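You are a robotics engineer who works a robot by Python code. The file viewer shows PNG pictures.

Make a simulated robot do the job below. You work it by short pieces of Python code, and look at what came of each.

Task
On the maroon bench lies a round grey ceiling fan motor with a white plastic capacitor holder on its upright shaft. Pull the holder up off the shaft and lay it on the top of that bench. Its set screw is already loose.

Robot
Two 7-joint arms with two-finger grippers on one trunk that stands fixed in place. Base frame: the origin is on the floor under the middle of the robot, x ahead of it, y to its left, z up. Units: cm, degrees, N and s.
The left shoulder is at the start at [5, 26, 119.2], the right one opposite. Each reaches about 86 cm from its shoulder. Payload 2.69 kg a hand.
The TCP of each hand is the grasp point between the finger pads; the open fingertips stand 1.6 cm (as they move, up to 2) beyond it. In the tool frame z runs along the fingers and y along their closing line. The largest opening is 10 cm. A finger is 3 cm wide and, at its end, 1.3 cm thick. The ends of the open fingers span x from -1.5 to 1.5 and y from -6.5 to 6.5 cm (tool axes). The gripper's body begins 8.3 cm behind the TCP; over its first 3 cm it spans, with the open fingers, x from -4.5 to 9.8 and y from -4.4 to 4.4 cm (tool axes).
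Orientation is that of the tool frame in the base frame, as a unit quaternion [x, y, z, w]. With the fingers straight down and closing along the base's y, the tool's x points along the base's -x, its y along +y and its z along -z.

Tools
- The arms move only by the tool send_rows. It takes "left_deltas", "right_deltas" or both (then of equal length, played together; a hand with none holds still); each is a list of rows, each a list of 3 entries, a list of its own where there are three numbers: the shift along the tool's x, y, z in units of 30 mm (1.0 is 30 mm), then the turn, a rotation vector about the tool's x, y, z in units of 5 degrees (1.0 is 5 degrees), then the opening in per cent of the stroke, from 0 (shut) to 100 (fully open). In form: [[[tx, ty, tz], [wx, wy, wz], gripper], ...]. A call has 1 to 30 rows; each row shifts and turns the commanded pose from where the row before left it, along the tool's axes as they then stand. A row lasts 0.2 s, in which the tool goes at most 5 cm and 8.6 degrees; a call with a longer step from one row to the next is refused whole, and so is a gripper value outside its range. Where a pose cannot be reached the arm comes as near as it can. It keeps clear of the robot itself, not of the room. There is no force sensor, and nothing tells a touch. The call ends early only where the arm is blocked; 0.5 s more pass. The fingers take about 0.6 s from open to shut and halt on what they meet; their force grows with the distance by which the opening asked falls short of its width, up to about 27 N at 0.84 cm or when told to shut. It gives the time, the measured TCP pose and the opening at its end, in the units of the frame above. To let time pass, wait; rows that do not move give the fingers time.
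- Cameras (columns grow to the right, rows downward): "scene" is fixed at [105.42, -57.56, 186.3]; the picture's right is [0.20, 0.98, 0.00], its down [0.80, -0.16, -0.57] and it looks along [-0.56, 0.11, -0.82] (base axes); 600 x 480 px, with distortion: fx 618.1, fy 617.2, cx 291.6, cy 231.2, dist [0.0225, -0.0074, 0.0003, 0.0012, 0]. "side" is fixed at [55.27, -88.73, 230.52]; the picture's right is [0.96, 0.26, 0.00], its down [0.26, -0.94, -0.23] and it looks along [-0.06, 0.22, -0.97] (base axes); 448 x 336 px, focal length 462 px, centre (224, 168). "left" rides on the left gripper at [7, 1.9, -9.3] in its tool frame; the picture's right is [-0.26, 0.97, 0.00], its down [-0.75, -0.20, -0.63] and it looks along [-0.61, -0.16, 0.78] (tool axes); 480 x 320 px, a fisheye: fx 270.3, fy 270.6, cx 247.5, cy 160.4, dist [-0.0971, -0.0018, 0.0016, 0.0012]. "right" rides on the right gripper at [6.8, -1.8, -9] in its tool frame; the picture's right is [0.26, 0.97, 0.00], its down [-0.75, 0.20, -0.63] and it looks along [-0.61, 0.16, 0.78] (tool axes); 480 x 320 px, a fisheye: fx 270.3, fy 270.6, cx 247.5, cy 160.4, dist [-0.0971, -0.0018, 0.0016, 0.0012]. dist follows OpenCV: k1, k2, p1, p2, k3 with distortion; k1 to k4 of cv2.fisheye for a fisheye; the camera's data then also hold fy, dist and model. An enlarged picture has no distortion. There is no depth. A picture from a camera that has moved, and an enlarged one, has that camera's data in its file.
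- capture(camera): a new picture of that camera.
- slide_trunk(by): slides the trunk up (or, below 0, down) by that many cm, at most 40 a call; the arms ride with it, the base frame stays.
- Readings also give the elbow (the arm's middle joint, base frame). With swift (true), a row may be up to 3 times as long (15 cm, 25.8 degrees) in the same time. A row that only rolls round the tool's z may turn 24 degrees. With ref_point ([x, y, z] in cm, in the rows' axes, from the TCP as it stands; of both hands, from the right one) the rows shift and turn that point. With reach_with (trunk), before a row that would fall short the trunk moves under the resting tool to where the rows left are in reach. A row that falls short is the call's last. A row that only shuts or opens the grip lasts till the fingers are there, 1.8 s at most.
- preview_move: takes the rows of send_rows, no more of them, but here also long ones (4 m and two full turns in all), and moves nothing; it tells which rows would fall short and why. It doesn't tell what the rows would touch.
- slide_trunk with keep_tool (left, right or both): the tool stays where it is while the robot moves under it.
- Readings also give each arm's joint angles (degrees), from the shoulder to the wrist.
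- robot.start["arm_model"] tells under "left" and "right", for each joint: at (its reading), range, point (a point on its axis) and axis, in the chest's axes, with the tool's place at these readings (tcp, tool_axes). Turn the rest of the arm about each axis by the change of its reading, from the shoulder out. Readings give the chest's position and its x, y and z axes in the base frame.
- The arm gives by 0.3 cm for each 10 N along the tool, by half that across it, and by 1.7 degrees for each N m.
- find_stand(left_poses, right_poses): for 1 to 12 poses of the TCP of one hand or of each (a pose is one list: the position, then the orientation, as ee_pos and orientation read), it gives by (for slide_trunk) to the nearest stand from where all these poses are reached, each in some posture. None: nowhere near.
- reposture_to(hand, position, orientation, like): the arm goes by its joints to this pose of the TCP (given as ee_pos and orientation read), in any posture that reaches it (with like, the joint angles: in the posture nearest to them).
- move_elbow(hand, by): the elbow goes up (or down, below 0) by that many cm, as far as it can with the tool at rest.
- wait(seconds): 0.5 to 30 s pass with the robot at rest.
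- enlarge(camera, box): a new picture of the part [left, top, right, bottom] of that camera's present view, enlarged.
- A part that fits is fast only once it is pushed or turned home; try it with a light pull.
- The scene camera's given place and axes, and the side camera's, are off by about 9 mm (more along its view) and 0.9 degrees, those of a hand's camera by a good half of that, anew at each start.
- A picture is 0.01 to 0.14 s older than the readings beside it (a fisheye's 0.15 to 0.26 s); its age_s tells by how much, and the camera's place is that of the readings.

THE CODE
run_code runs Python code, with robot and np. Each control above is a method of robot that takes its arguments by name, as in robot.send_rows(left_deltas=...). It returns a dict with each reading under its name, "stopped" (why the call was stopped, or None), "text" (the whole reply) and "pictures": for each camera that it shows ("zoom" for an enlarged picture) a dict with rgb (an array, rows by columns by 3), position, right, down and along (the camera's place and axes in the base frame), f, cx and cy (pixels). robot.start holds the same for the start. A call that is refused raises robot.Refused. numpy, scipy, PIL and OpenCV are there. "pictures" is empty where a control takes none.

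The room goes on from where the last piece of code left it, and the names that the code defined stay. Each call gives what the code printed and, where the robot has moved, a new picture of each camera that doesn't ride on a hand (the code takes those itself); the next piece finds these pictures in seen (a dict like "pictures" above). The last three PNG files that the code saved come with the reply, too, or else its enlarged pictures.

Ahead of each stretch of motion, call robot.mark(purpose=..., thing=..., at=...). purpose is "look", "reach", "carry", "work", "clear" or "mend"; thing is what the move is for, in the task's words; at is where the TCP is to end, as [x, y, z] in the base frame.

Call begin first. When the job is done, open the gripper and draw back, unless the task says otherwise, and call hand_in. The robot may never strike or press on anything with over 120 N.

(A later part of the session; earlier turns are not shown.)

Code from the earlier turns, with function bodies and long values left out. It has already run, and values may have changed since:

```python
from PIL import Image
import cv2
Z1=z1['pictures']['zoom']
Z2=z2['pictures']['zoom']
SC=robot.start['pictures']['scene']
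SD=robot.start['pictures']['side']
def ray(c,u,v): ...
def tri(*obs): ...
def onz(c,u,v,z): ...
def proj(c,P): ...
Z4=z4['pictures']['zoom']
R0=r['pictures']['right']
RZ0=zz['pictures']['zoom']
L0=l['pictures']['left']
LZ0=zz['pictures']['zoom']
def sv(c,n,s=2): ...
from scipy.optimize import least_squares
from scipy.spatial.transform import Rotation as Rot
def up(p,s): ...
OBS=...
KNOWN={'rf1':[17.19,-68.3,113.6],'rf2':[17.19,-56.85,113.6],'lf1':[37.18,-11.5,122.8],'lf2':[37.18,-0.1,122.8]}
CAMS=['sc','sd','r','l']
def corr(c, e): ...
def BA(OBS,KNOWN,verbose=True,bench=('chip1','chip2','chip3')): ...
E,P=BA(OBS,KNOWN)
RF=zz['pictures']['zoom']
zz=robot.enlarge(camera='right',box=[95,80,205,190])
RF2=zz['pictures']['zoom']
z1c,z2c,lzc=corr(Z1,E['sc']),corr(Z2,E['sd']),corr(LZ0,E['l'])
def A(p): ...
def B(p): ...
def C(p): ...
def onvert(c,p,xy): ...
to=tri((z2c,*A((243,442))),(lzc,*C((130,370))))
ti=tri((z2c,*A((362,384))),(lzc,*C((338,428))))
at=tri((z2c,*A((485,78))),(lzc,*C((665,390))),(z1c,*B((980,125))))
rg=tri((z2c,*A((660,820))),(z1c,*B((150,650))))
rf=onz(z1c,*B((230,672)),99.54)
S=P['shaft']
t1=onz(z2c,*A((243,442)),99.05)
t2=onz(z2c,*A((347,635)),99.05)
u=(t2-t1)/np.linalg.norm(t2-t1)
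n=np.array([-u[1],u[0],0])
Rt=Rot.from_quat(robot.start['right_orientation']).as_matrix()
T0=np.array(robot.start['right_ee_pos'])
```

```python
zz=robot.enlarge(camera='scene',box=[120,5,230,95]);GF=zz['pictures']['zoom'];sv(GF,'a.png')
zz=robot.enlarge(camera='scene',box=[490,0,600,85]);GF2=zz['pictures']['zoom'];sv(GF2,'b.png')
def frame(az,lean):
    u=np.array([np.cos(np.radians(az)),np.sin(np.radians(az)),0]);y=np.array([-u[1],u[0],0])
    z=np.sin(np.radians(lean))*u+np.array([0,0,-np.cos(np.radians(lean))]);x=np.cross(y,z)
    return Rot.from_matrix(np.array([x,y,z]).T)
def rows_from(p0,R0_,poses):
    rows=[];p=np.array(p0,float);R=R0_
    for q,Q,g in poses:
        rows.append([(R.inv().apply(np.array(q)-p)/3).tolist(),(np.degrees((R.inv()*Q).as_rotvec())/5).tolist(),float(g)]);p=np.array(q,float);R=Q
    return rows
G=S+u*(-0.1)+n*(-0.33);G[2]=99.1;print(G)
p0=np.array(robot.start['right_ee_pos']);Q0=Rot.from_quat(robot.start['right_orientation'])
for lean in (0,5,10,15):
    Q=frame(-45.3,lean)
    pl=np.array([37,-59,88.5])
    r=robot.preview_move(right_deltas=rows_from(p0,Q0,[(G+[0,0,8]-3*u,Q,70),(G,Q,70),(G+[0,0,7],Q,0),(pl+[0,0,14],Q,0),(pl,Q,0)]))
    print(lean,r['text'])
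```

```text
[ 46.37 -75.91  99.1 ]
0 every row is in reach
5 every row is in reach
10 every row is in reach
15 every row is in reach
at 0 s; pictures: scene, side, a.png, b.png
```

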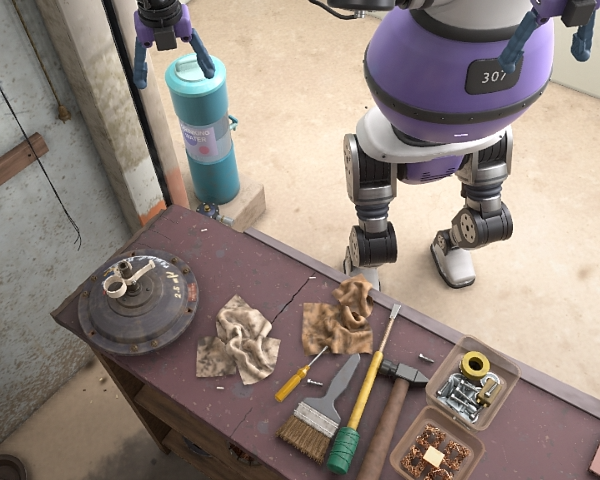

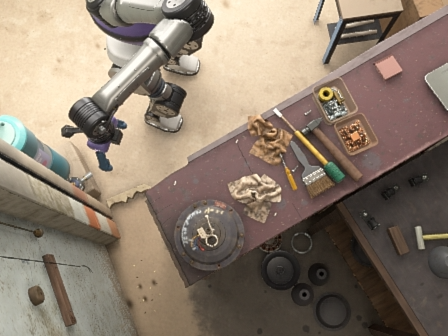

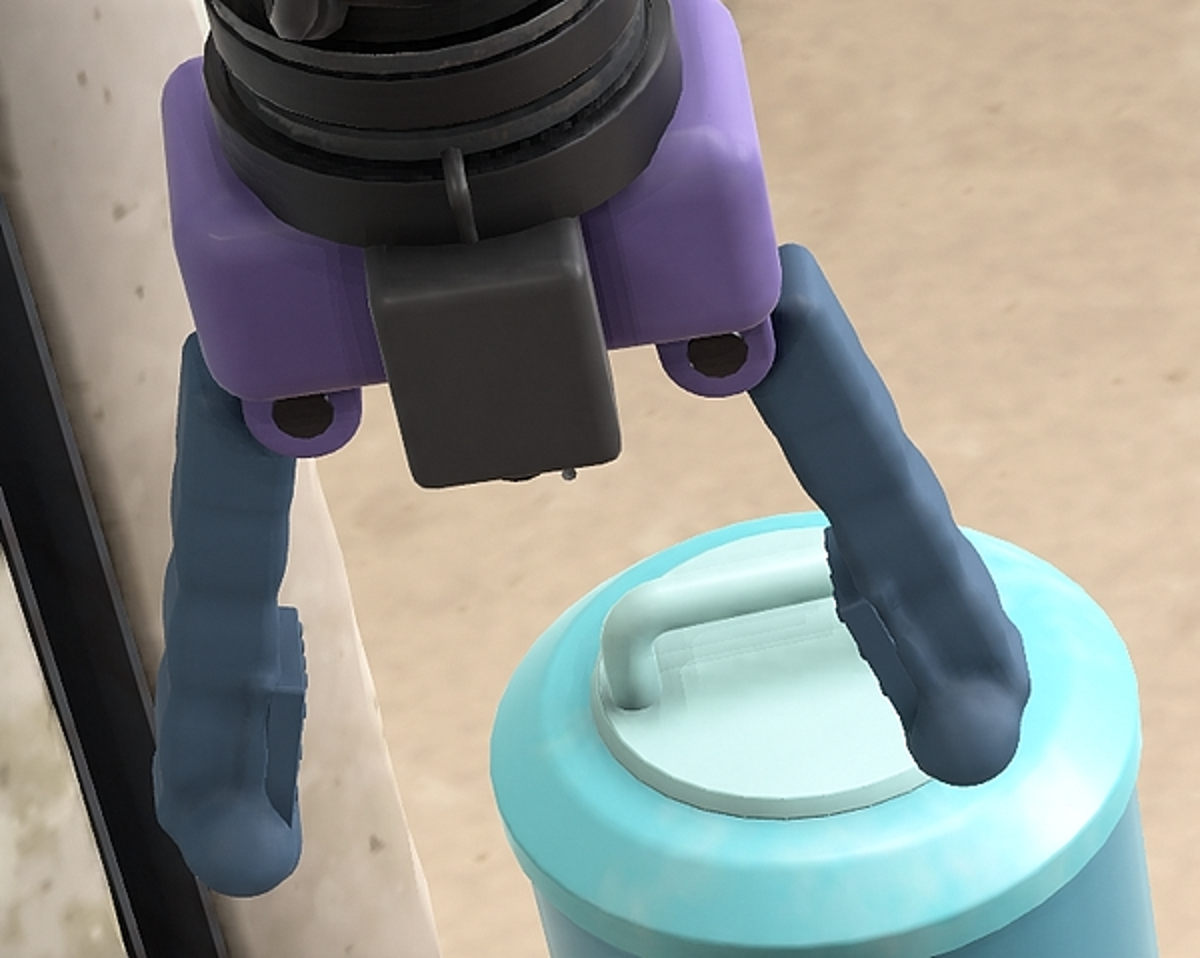

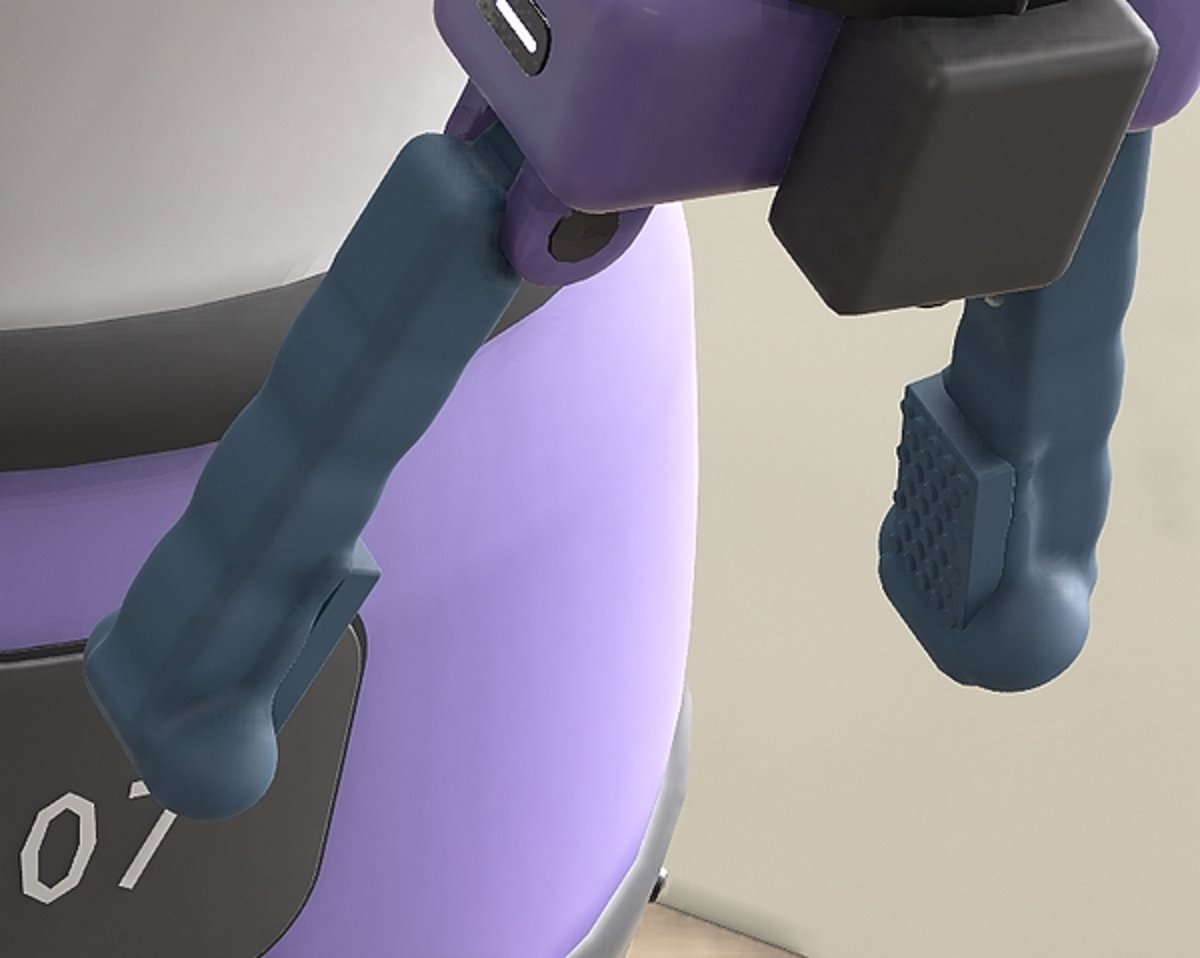

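```python
print('wall wire',tri((corr(SC,E['sc']),79,245),(corr(SD,E['sd']),90,268)))
from scipy.spatial.transform import Slerp
QG=frame(-45.3,10);G[2]=99.0
PRE=G-7*QG.apply([0,0,1])
def ease(t): return t*t*(3-2*t)
def bez(pts,t):
    pts=[np.array(p,float) for p in pts]
    while len(pts)>1: pts=[a+(b-a)*t for a,b in zip(pts,pts[1:])]
    return pts[0]
def path(pts,Qa,Qb,ga,gb,N):
    sl=Slerp([0,1],Rot.concatenate([Qa,Qb]));out=[]
    for i in range(1,N+1):
        t=ease(i/N);out.append((bez(pts,t),sl(t),ga+(gb-ga)*t))
    return out
poses=path([p0,PRE-8*QG.apply([0,0,1])-4*u,PRE],Q0,QG,100,75,15)
rows=rows_from(p0,Q0,poses)
print(max(np.linalg.norm(r[0])*3 for r in rows),max(np.linalg.norm(r[1])*5 for r in rows))
print(robot.preview_move(right_deltas=rows)['text'])
robot.mark(purpose='reach',thing='white plastic capacitor holder',at=G.round(2).tolist())
r=robot.send_rows(right_deltas=rows);print(r['text'],PRE,QG.as_quat());last=r
R1=robot.capture(camera='right')['pictures']['right'];sv(R1,'a.png',2.5)
c=proj(R1,[46.7,-75.7,99]);print(c)
RZ1=robot.enlarge(camera='right',box=[int(c[0]-65),int(c[1]-65),int(c[0]+65),int(c[1]+65)])['pictures']['zoom'];sv(RZ1,'b.png')
```

```text
wall wire (array([  5.61, -96.47,  55.32]), [0.25, 0.25])
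3.6677400340976245 4.6241914714429955
every row is in reach
time: 3.5
left_ee_pos: [37.17, -5.82, 123.73]
left_orientation: [0.0, 1.0, 0.0, 0.0]
left_gripper_width: 9.98
left_joint angles: [118.1, 1.1, -78.3, 82.0, -63.0, 104.6, -92.7]
left_elbow: [33.99, 24.95, 135.2]
right_ee_pos: [45.58, -75.03, 106.06]
right_orientation: [0.383, 0.92, -0.033, 0.081]
right_gripper_width: 7.62
right_joint angles: [102.6, 25.4, 93.7, 50.9, 80.6, 81.6, 148.8]
right_elbow: [33.25, -42.01, 125.56]
right joints allow a turn about the tool's z of: [20.0, -330.0]
trunk travel left (down, up): [-25.0, 7.3]
chest position: [-0.06, -0.02, 119.32]
chest axes: [[1.0, 0.0, 0.0], [0.0, 1.0, 0.0], [0.0, 0.0, 1.0]] [ 45.51 -75.04 105.89] [ 0.38  0.92 -0.03  0.08]
[254.44  91.92]
at 4 s; pictures: scene, side, a.png, b.png
```

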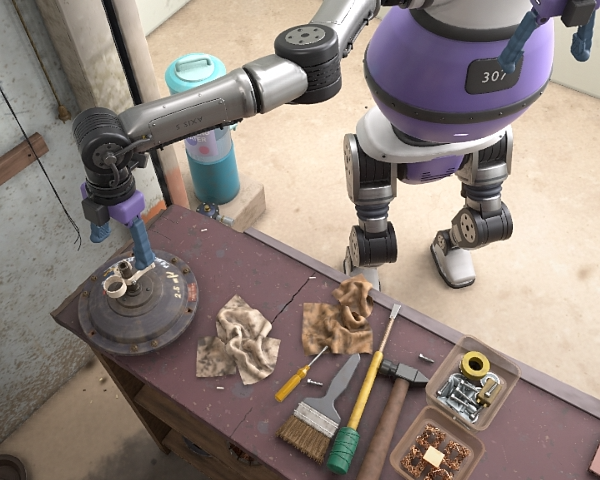

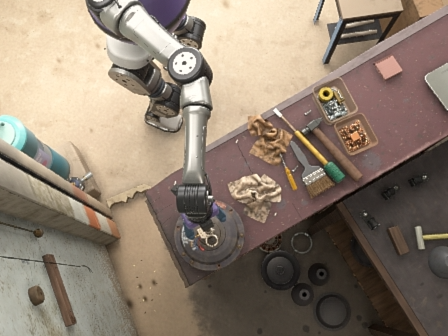

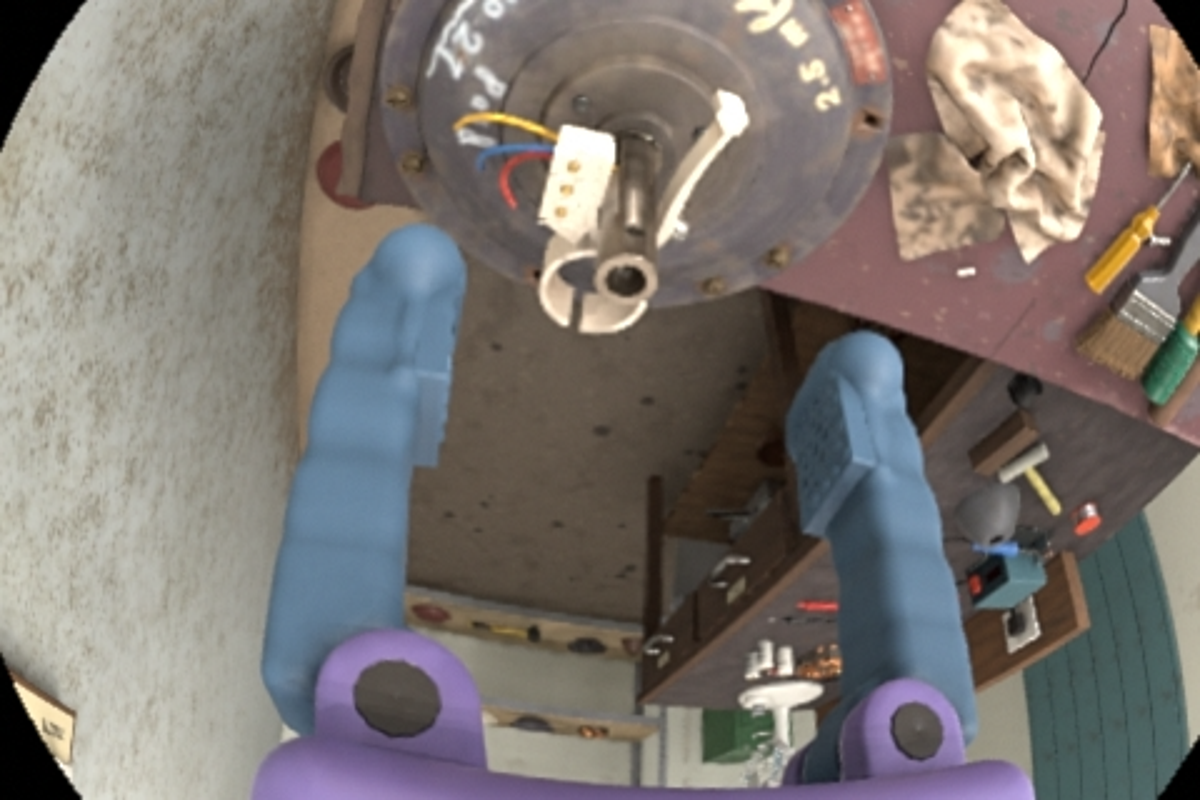

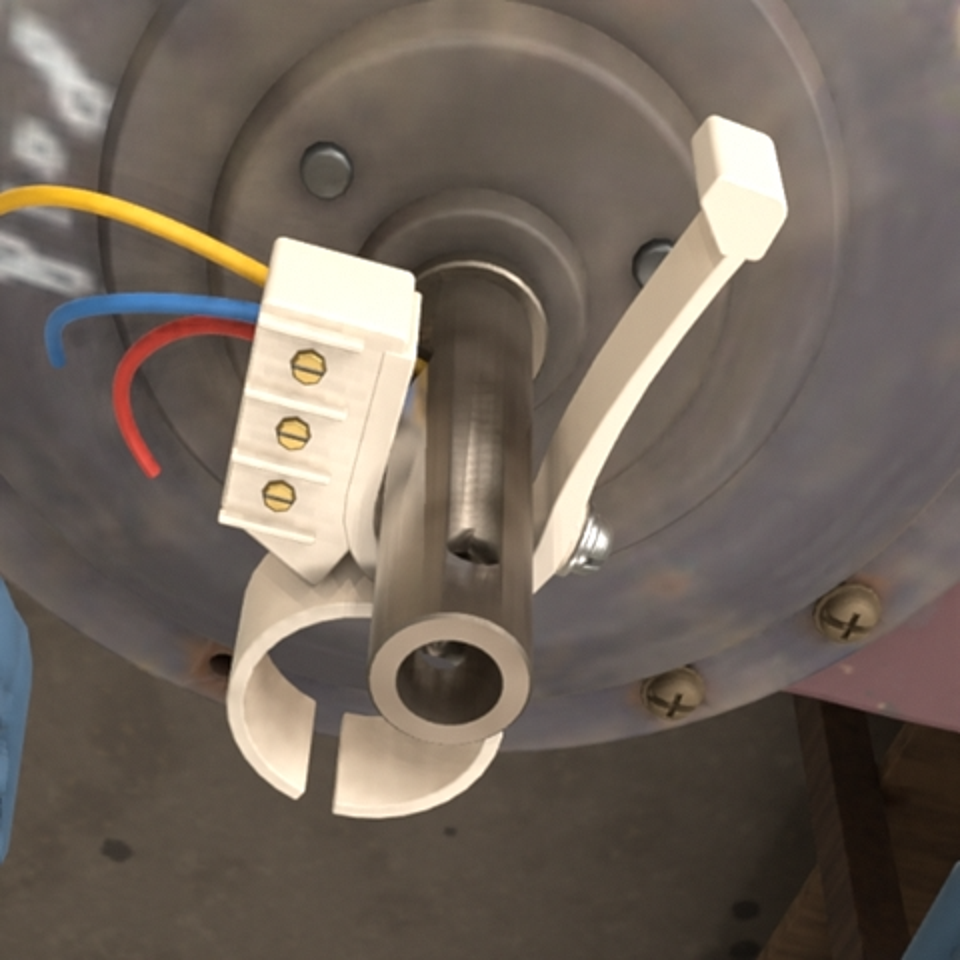

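```python
for k,p in {'shaft':(450,680),'term3':(279,495),'term1':(308,367),'redend':(153,473),'armtip':(745,212),'riv1':(659,265)}.items():
    OBS[k].append(('r',RZ1,up(p,2)))
    print(k,proj(corr(RZ1,E['r']),P[k])*2,p)
OBS['chip3'].append(('r',R1,up((966,271),2.5)))
OBS['rimscr']=[('sc',Z1,(112,258)),('sd',Z2,(69,295)),('r',R1,up((399,96),2.5)),('r',RF2,up((141,583),2))]
OBS['rimscr2']=[('sc',Z1,(63,352)),('r',R1,up((413,160),2.5)),('r',RF2,up((88,665),2)),('r',RZ0,up((243,58),2))]
OBS['rimscr3']=[('sd',Z2,(415,183)),('r',RZ1,up((850,617),2))]
OBS['rimscr4']=[('sd',Z2,(401,248)),('r',RZ1,up((674,697),2))]
E,P=BA(OBS,KNOWN)
SZ=robot.enlarge(camera='scene',box=[75,205,185,310])['pictures']['zoom'];sv(SZ,'a.png')
DZ=robot.enlarge(camera='side',box=[170,200,245,256])['pictures']['zoom'];sv(DZ,'b.png',2.5)
```

```text
shaft [460.71 742.05] (450, 680)
term3 [276.57 543.91] (279, 495)
term1 [306.64 405.16] (308, 367)
redend [148.27 511.5 ] (153, 473)
armtip [778.48 240.61] (745, 212)
riv1 [674.63 285.54] (659, 265)
chip1 [ 30.92 -62.68  86.13] [[0.2, -0.1], [0.2, 0.5], [-0.2, 0.1], [-0.1, -0.3]]
chip2 [ 46.26 -43.96  86.13] [[-0.2, 0.1], [-0.5, 0.2], [0.1, 0.3], [0.1, -0.3]]
chip3 [ 64.17 -63.88  86.13] [[-0.1, -0.2], [-0.4, 0.6], [-0.4, 0.0], [0.6, 0.2], [0.1, -0.2]]
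screwb [ 66.25 -28.43  86.57] [[-0.1, -0.1], [-0.4, 0.8], [-0.1, -0.1], [0.3, 0.1]]
yring [ 70.12 -21.87  90.35] [[0.1, 0.4], [-0.3, 0.2], [1.3, 0.2], [-0.8, -0.1]]
shaft [ 46.35 -75.75 101.05] [[0.9, -1.1], [1.0, 1.5], [0.6, 0.3], [-0.5, -0.0]]
riv1 [ 46.99 -73.33  93.48] [[0.3, 0.6], [-0.3, -0.7], [-0.6, 0.5], [-0.3, -0.0]]
riv2 [ 48.13 -77.49  93.46] [[-0.1, 0.7], [0.1, -0.9], [-1.0, -0.4]]
hole [ 36.68 -76.23  90.05] [[-0.8, -0.8], [0.6, -0.2], [0.9, -0.3]]
setscrew [ 47.69 -74.82  97.55] [[0.2, -0.4], [0.0, 0.7], [0.3, 0.2]]
rimscr [ 40.43 -83.49  90.03] [[0.6, 0.8], [-1.5, -0.3], [-0.0, -0.0], [-0.7, 0.7]]
ring [ 47.95 -77.94  98.71] [[-0.4, 0.3], [-0.2, -0.9]]
armtip [ 44.66 -71.63  98.33] [[-0.4, 0.2], [-0.2, -0.2], [0.2, -0.1]]
term3 [ 45.1  -77.32  98.27] [[0.7, -0.1], [0.1, 0.2], [0.2, 0.2], [-0.5, 0.2]]
term1 [ 43.96 -76.18  98.3 ] [[0.7, 0.0], [-0.1, 0.5], [-0.2, -0.3]]
yend [ 42.43 -80.77  93.16] [[-0.1, 0.6], [0.6, -0.6], [-1.0, -0.7]]
redend [ 46.32 -80.85  93.38] [[-0.7, -0.2], [0.1, 0.0], [0.6, -0.3]]
rf1 [ 17.32 -68.36 113.48] [[0.3, -0.8], [-0.1, 0.2]]
rf2 [ 17.37 -56.53 113.59] [[-0.6, 0.1], [-1.6, 0.7]]
lf1 [ 37.17 -11.6  122.74] [[0.4, -0.2]]
lf2 [ 37.39   0.22 122.85] [[-1.3, -0.3]]
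rimscr2 [ 43.39 -85.01  90.  ] [[0.0, -0.7], [0.4, 0.6], [0.1, -0.3], [0.1, -1.3]]
rimscr3 [ 55.76 -73.53  90.26] [[-0.1, 0.1], [0.1, -0.0]]
rimscr4 [ 55.91 -76.88  90.32] [[-0.4, 0.5], [0.5, 0.0]]
[[-0.25 -0.25  0.14  0.3  -0.91  0.61]
 [-0.01 -0.1   0.5   0.73 -0.31 -0.  ]
 [-0.16 -0.05 -1.67 -0.22  0.38 -0.07]
 [-0.12 -0.15 -0.07  0.13 -0.29  0.16]] 20.823221989225125
at 4 s; pictures: a.png, b.png
```

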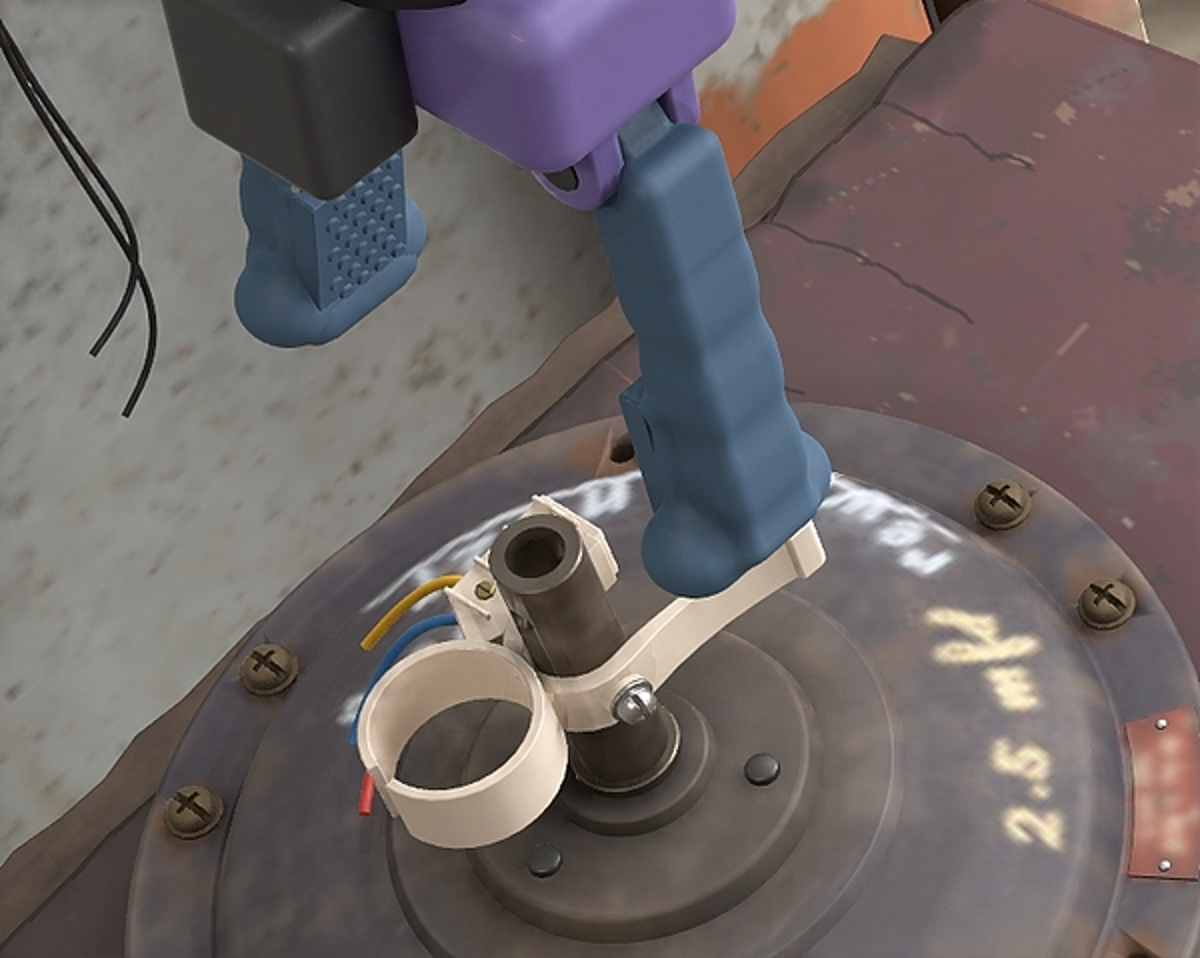

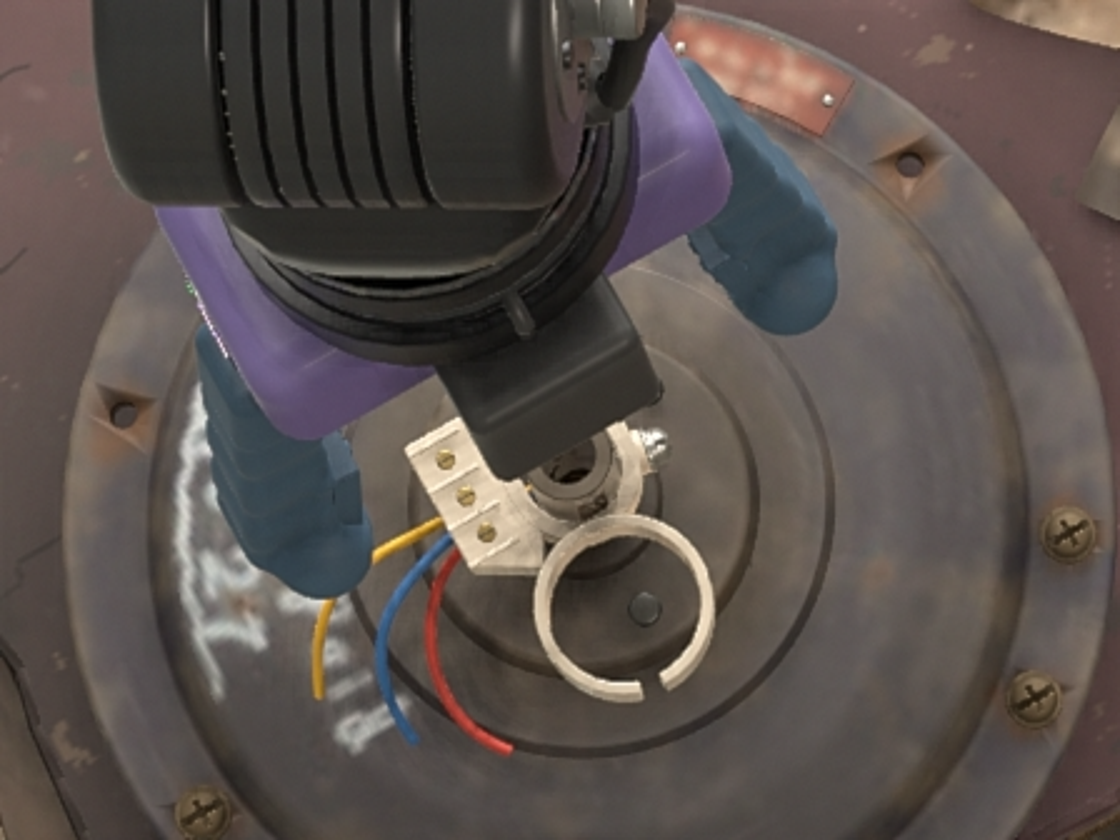

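```python
T1=np.array(last['right_ee_pos']);Q1=Rot.from_quat(last['right_orientation'])
TL=np.array(robot.start['left_ee_pos']);QL=Rot.from_quat(robot.start['left_orientation'])
# (camera key, picture, pixel, hand pose, feature, sign x, sign y, sigma px)
TOOL=[('sc',SZ,up((285,298),2),(T1,Q1),'t1',-1,-1,2),('sc',SZ,up((695,546),2),(T1,Q1),'t1',-1,1,2),
('sd',DZ,up((328,553),2.5),(T1,Q1),'t1',-1,-1,2),('sd',DZ,up((787,289),2.5),(T1,Q1),'t1',-1,1,2),
('r',R1,up((420,268),2.5),(T1,Q1),'t1',1,-1,2),('r',R1,up((865,367),2.5),(T1,Q1),'t1',1,1,2),
('sc',GF,up((240,838),2),(p0,Q0),'t0',-1,-1,2),('sc',GF,up((963,730),2),(p0,Q0),'t0',-1,1,2),
('sc',GF2,up((210,755),2),(TL,QL),'t0',-1,-1,3),('sc',GF2,up((1018,622),2),(TL,QL),'t0',-1,1,3),
('r',RF,up((445,285),2),(p0,Q0),'t0',1,1,6),('r',RF2,up((490,322),2),(p0,Q0),'t0',1,-1,6),
('r',R1,up((397,697),2.5),(T1,Q1),'cap',1,-1,2),('r',R1,up((918,731),2.5),(T1,Q1),'cap',1,1,2),
('sc',GF,up((302,415),2),(p0,Q0),'cap',-1,-1,2),('sc',GF,up((717,355),2),(p0,Q0),'cap',-1,1,2),
('sc',SZ,up((563,176),2),(T1,Q1),'cap',-1,1,3),('sc',GF2,up((585,235),2),(TL,QL),'cap',-1,-1,3),
('l',L0,up((311,778),2.5),(TL,QL),'cap',1,-1,2),('l',L0,up((976,731),2.5),(TL,QL),'cap',1,1,2)]
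for k in KNOWN: OBS.pop(k,None)
OBS['rimscr5']=[('sc',SZ,up((1003,502),2)),('r',RF2,up((775,684),2)),('l',LZ0,up((691,151),2))]
OBS['rimscr6']=[('sc',SZ,up((1107,603),2)),('r',RF2,up((835,779),2)),('l',LZ0,up((820,209),2))]
def BA2():
    names=list(OBS)
    x0=np.concatenate([np.concatenate([E[k] for k in CAMS]),[.8,4.5,1.05,.8,5.75,.85,1.5,2.7,-7.3]]+[P[n] if n in P else tri(*[(c,*p) for _,c,p in OBS[n]])[0] for n in names])
    def res(x,det=False):
        E=dict(zip(CAMS,x[:24].reshape(4,6)));F=dict(zip(['t1','t0','cap'],x[24:33].reshape(3,3)));P=dict(zip(names,x[33:].reshape(-1,3)));r=[]
        for k in CAMS:
            s=1 if k in('sc','sd') else .55
            r+=list(E[k][:3]/(np.array([.5,.5,.8])*s))+list(E[k][3:]/(.55*s))
        for n in names:
            ee=[]
            for k,c,p in OBS[n]:
                e=(proj(corr(c,E[k]),P[n])-p);ee.append(np.round(e,1).tolist());r+=list(e/(0.7 if 'dist' in c else 2.0))
            if det: print(n,P[n],ee)
        for k,c,p,(T,Q),f,sx,sy,sg in TOOL:
            e=proj(corr(c,E[k]),T+Q.apply(F[f]*[sx,sy,1]))-p;r+=list(e/sg)
            if det: print(k,f,e)
        r+=list((F['t1']-[.8,4.5,1.05])/[.15,.2,.2])+list((F['t0']-[.8,5.75,.85])/[.15,.2,.15])
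        for b in('chip2','chip3'): r.append((P[b][2]-P['chip1'][2])/.1)
        for b in('rimscr2','rimscr3','rimscr4','rimscr5','rimscr6'): r.append((P[b][2]-P['rimscr'][2])/.1)
        if det: print(F)
        return np.array(r)
    s=least_squares(res,x0,loss='soft_l1',f_scale=2);res(s.x,True);print(s.x[:24].reshape(4,6),s.cost)
    return dict(zip(CAMS,s.x[:24].reshape(4,6))),dict(zip(names,s.x[33:].reshape(-1,3)))
E,P=BA2()
```

```text
chip1 [ 31.09 -62.93  85.9 ] [[0.1, 0.0], [0.3, 0.6], [-0.0, -0.0], [-0.1, 0.0]]
chip2 [ 46.54 -44.23  85.9 ] [[-0.3, 0.2], [-0.5, 0.2], [0.3, 0.2], [0.1, -0.2]]
chip3 [ 64.35 -64.24  85.89] [[-0.0, -0.3], [-0.5, 0.3], [-0.2, -0.1], [0.7, 0.3], [-0.0, -0.0]]
screwb [ 66.61 -28.75  86.34] [[-0.3, -0.1], [-0.6, 0.5], [0.1, -0.0], [0.4, 0.2]]
yring [ 70.52 -22.18  90.14] [[-0.0, 0.5], [-0.5, -0.1], [1.5, 0.3], [-0.6, -0.1]]
shaft [ 46.4  -76.07 100.85] [[0.1, -0.6], [0.3, 1.8], [0.1, 0.5], [0.4, -0.4]]
riv1 [ 47.06 -73.65  93.23] [[0.2, 0.8], [-0.8, -0.9], [-0.5, 0.3], [-0.2, 0.1]]
riv2 [ 48.19 -77.83  93.23] [[-0.2, 0.8], [-0.2, -1.1], [-0.9, -0.2]]
hole [ 36.72 -76.52  89.79] [[-0.7, -0.9], [0.6, -0.0], [1.1, -0.3]]
setscrew [ 47.76 -75.14  97.33] [[0.2, -0.1], [-0.4, 0.4], [0.3, 0.4]]
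rimscr [ 40.47 -83.8   89.88] [[0.4, -0.6], [-1.0, -0.6], [0.2, 0.6], [-0.7, 0.1]]
ring [ 48.02 -78.26  98.54] [[-0.5, 0.4], [-0.3, -1.2]]
armtip [ 44.72 -71.93  98.1 ] [[-0.8, 0.4], [-1.0, -0.1], [0.6, -0.1]]
term3 [ 45.14 -77.65  98.05] [[0.1, 0.1], [-0.6, 0.4], [-0.2, 0.2], [0.3, -0.0]]
term1 [ 44.01 -76.51  98.06] [[0.0, 0.7], [-0.3, 0.4], [0.3, -0.3]]
yend [ 42.46 -81.09  92.92] [[-0.0, 0.6], [0.5, -0.5], [-0.9, -0.6]]
redend [ 46.35 -81.2   93.13] [[-0.9, -0.2], [-0.3, 0.1], [1.1, -0.3]]
rimscr2 [ 43.44 -85.34  89.84] [[0.0, -1.6], [0.7, 1.3], [-0.0, -0.6], [0.1, -1.7]]
rimscr3 [ 55.93 -73.9   89.91] [[0.7, 0.1], [-0.3, -0.5]]
rimscr4 [ 56.06 -77.28  89.92] [[0.5, 1.0], [0.3, -0.9]]
rimscr5 [ 39.75 -68.92  89.91] [[0.7, 0.1], [-1.5, 0.3], [0.5, -1.5]]
rimscr6 [ 42.6  -67.09  89.89] [[0.6, -0.1], [-1.3, 0.4], [0.3, -1.1]]
sc t1 [1.22 0.71]
sc t1 [-0.73  1.1 ]
sd t1 [ 0.93 -0.35]
sd t1 [1.54 0.11]
r t1 [-0.19  2.44]
r t1 [-0.02  3.48]
sc t0 [-0.84  0.27]
sc t0 [-0.21 -0.65]
sc t0 [ 1.03 -3.54]
sc t0 [-1.79 -0.58]
r t0 [-31.25  -7.23]
r t0 [-12.26  -8.33]
r cap [-0.03  0.78]
r cap [0.75 0.15]
sc cap [0.06 1.21]
sc cap [2.33 0.69]
sc cap [ 0.29 -2.69]
sc cap [ 0.81 -0.15]
l cap [0.45 2.03]
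l cap [-1.2 -1.2]
{'t1': array([1.04, 4.79, 1.14]), 't0': array([0.87, 5.98, 0.83]), 'cap': array([ 1.16,  3.24, -7.27])}
[[-0.53 -0.26 -0.1   0.12 -0.85  0.85]
 [ 0.09 -0.13  0.23  0.57 -0.3   0.37]
 [-0.39 -0.03 -1.49 -0.16  0.24  0.12]
 [-0.05  0.1   0.44  0.13 -0.57  0.42]] 43.44870726852355
at 4 s; pictures: none, as the robot has not moved
```

```python
S=P['shaft'].copy();z2c=corr(Z2,E['sd'])
t1=onz(z2c,*A((243,442)),98.05);t2=onz(z2c,*A((347,635)),98.05)
u=(t2-t1)/np.linalg.norm(t2-t1);n=np.array([-u[1],u[0],0]);az=np.degrees(np.arctan2(u[1],u[0]));print(az)
st=onz(z2c,*A((665,432)),97.33)
print([(round((q-S)@u,2),round((q-S)@n,2)) for q in (t1,t2,st)])
G=S-0.1*u+n*((t1-S)@n+(st-S)@n)/2;G[2]=98.1;print(G)
QG2=frame(az,10)
rows=rows_from(PRE,QG,path([PRE,G],QG,QG2,75,62,7))
robot.mark(purpose='reach',thing='white plastic capacitor holder',at=G.round(2).tolist())
r=robot.send_rows(right_deltas=rows);print(r['text']);last=r
R2=robot.capture(camera='right')['pictures']['right']
RZ2=robot.enlarge(camera='right',box=[150,50,350,250])['pictures']['zoom'];sv(RZ2,'a.png')
SZ2=robot.enlarge(camera='scene',box=[80,235,180,315])['pictures']['zoom'];sv(SZ2,'b.png')
DZ2=robot.enlarge(camera='side',box=[170,205,245,261])['pictures']['zoom'];sv(DZ2,'c.png',2.5)
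```

```text
-45.940469644550234
[(np.float64(-1.88), np.float64(-2.59)), (np.float64(0.74), np.float64(-2.59)), (np.float64(0.39), np.float64(1.91))]
[ 46.09 -76.24  98.1 ]
time: 5.8
left_ee_pos: [37.18, -5.81, 123.73]
left_orientation: [0.0, 1.0, 0.0, 0.0]
left_gripper_width: 9.98
left_joint angles: [118.1, 1.1, -78.3, 82.0, -63.0, 104.6, -92.7]
left_elbow: [33.99, 24.95, 135.2]
right_ee_pos: [45.97, -76.22, 98.1]
right_orientation: [0.39, 0.917, -0.033, 0.079]
right_gripper_width: 6.2
right_joint angles: [94.3, 28.6, 99.4, 46.3, 84.1, 75.6, 151.1]
right_elbow: [32.78, -43.86, 120.89]
right joints allow a turn about the tool's z of: [20.0, -330.0]
trunk travel left (down, up): [-25.0, 7.3]
chest position: [-0.06, -0.02, 119.32]
chest axes: [[1.0, 0.0, 0.0], [0.0, 1.0, 0.0], [0.0, 0.0, 1.0]]
at 6 s; pictures: scene, side, a.png, b.png, c.png
```

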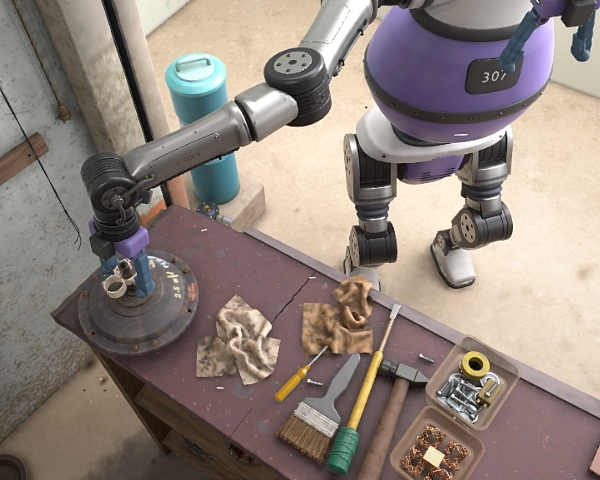

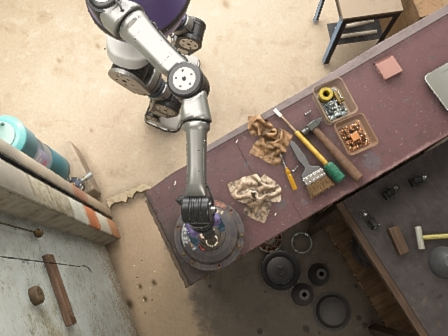

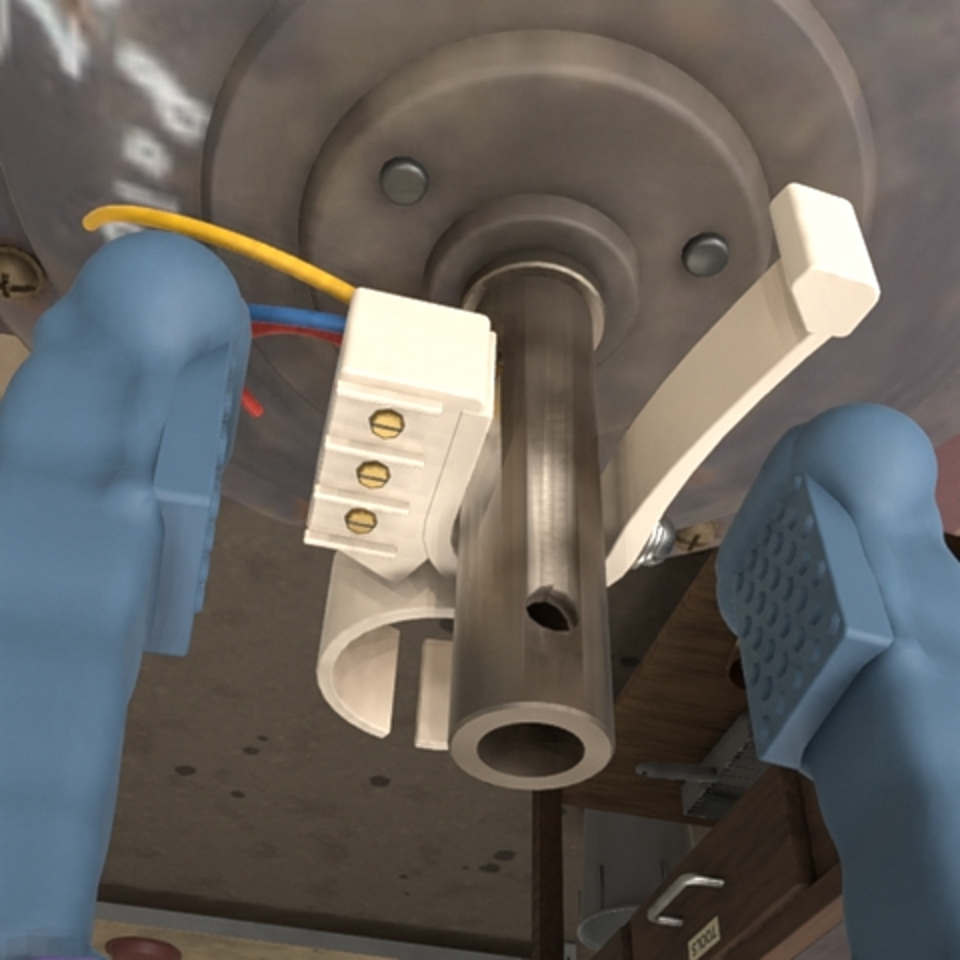

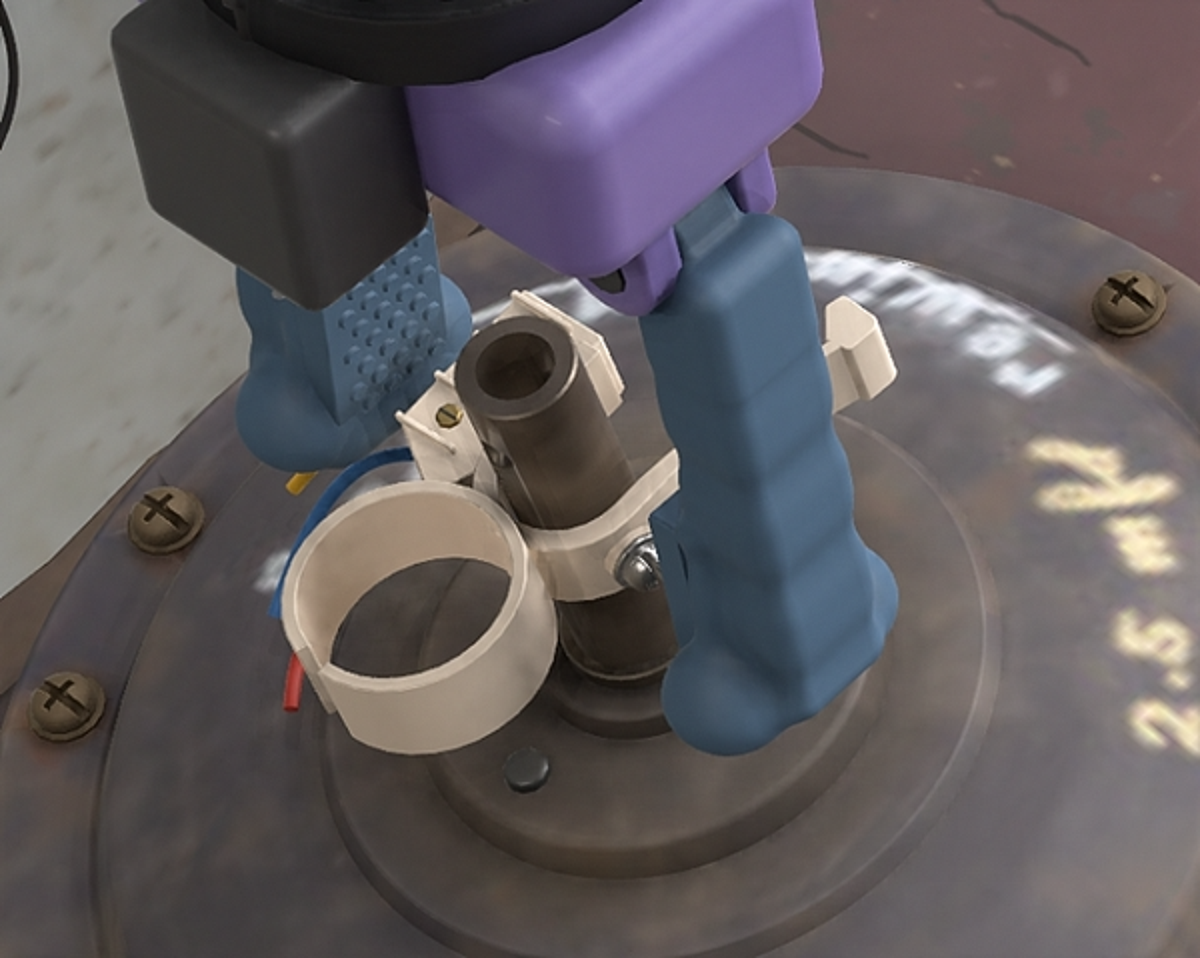

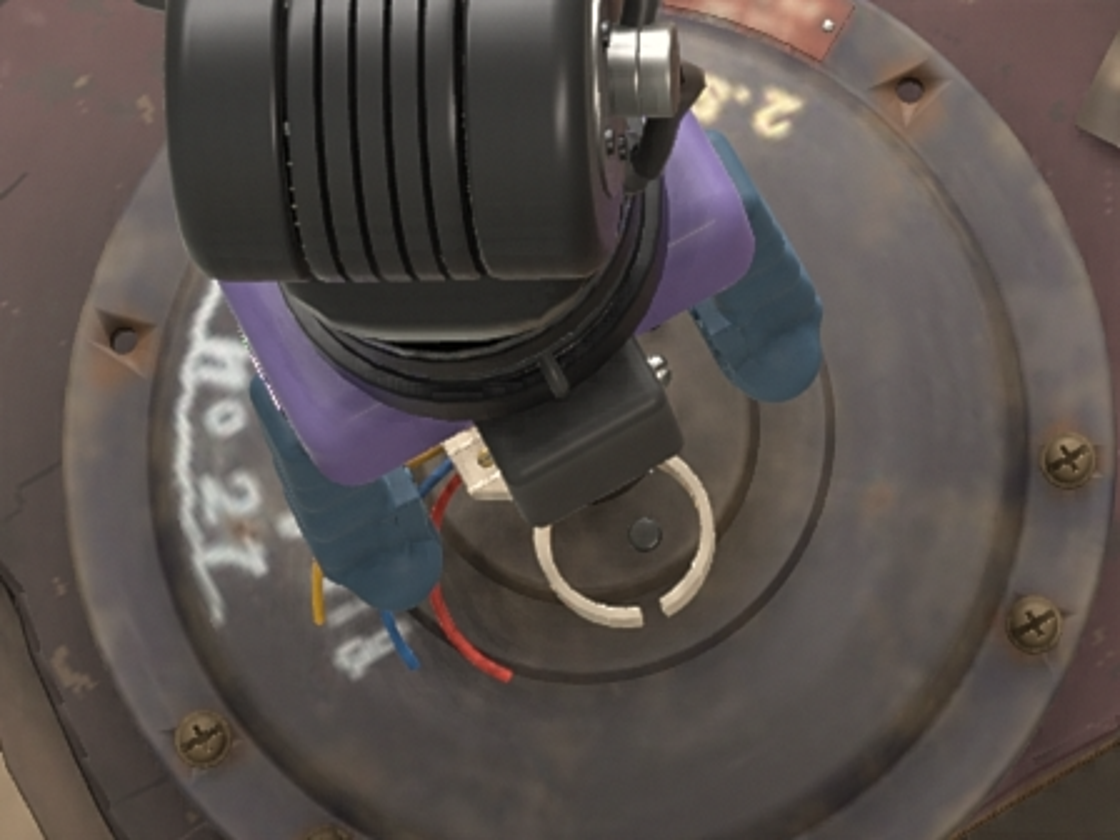

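```python
cc=corr(RZ2,E['r'])
for k,p in {'shaft':(530,746),'term3':(360,520),'term1':(386,423),'riv1':(704,254)}.items(): print(k,proj(cc,P[k])*2,p)
r=robot.send_rows(right_deltas=[[[0,0,0],[0,0,0],0]]);print(r['text']);last=r
RZ3=robot.enlarge(camera='right',box=[150,50,350,250])['pictures']['zoom'];sv(RZ3,'a.png')
SZ3=robot.enlarge(camera='scene',box=[80,235,180,315])['pictures']['zoom'];sv(SZ3,'b.png')
```

```text
shaft [519.1  747.99] (530, 746)
term3 [350.77 520.93] (360, 520)
term1 [375.16 425.07] (386, 423)
riv1 [695.16 256.04] (704, 254)
time: 7.0
left_ee_pos: [37.17, -5.82, 123.73]
left_orientation: [0.0, 1.0, 0.0, 0.0]
left_gripper_width: 9.98
left_joint angles: [118.1, 1.1, -78.3, 82.0, -63.0, 104.6, -92.7]
left_elbow: [33.99, 24.95, 135.2]
right_ee_pos: [45.96, -76.23, 98.13]
right_orientation: [0.39, 0.917, -0.033, 0.079]
right_gripper_width: 4.32
right_joint angles: [94.3, 28.6, 99.4, 46.4, 84.1, 75.7, 151.1]
right_elbow: [32.94, -43.61, 120.92]
right joints allow a turn about the tool's z of: [20.0, -330.0]
trunk travel left (down, up): [-25.0, 7.3]
chest position: [-0.06, -0.02, 119.32]
chest axes: [[1.0, 0.0, 0.0], [0.0, 1.0, 0.0], [0.0, 0.0, 1.0]]
at 7 s; pictures: scene, side, a.png, b.png
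```

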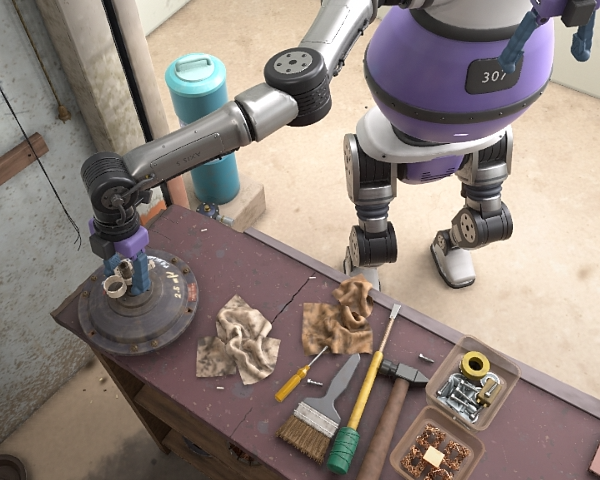

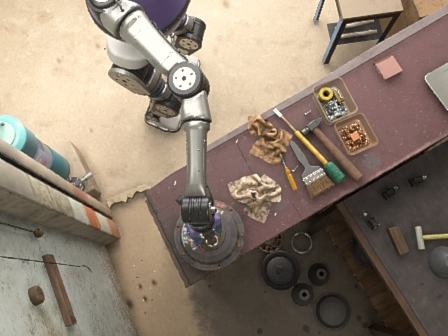

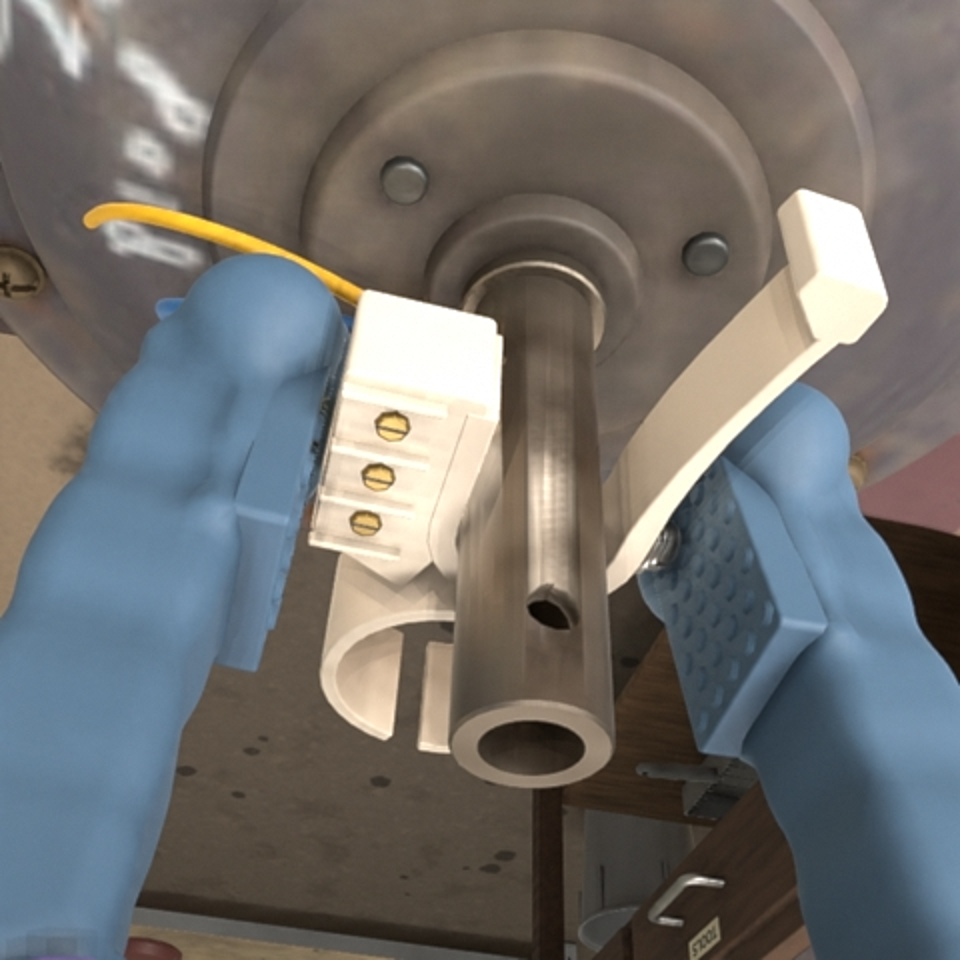

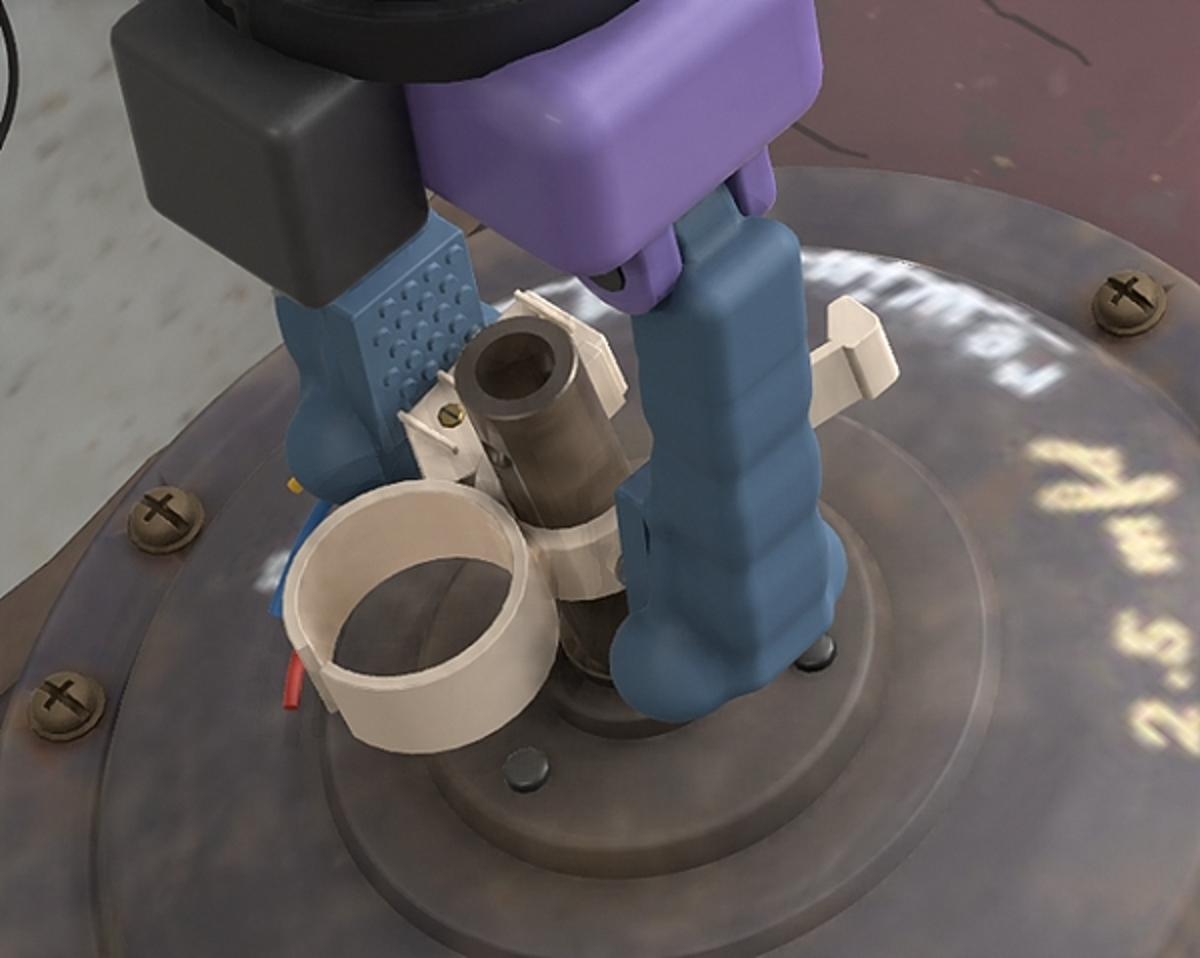

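```python
UPP=G+[0,0,7.0]
rows=rows_from(G,QG2,path([G,UPP],QG2,QG2,0,0,14))
robot.mark(purpose='work',thing='white plastic capacitor holder',at=UPP.round(2).tolist())
r=robot.send_rows(right_deltas=rows);print(r['text']);last=r
RZ4=robot.enlarge(camera='right',box=[150,50,350,250])['pictures']['zoom'];sv(RZ4,'a.png')
SZ4=robot.enlarge(camera='scene',box=[65,215,190,315])['pictures']['zoom'];sv(SZ4,'b.png')
# free bench area
z4c=corr(Z4,E['sd']);im=cv2.resize(Z4['rgb'],None,fx=2,fy=2,interpolation=cv2.INTER_CUBIC).copy()
for x in range(25,55,5):
    for y in range(-75,-40,5):
        q=proj(z4c,[x,y,85.9])*2;cv2.circle(im,(int(q[0]),int(q[1])),2,(0,255,0),-1);cv2.putText(im,f'{x},{y}',(int(q[0])+3,int(q[1])),0,.35,(255,255,0),1)
Image.fromarray(im).save('c.png')
```

```text
time: 10.1
left_ee_pos: [37.17, -5.82, 123.73]
left_orientation: [0.0, 1.0, 0.0, 0.0]
left_gripper_width: 9.98
left_joint angles: [118.1, 1.1, -78.3, 82.0, -63.0, 104.6, -92.7]
left_elbow: [33.99, 24.95, 135.2]
right_ee_pos: [46.07, -76.22, 105.27]
right_orientation: [0.39, 0.917, -0.033, 0.079]
right_gripper_width: 4.32
right_joint angles: [101.2, 28.8, 94.0, 44.6, 80.9, 81.6, 152.6]
right_elbow: [32.1, -43.51, 124.58]
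right joints allow a turn about the tool's z of: [20.0, -330.0]
trunk travel left (down, up): [-25.0, 7.3]
chest position: [-0.06, -0.03, 119.32]
chest axes: [[1.0, 0.0, 0.0], [0.0, 1.0, 0.0001], [0.0, -0.0001, 1.0]]
at 10 s; pictures: scene, side, a.png, b.png, c.png
```

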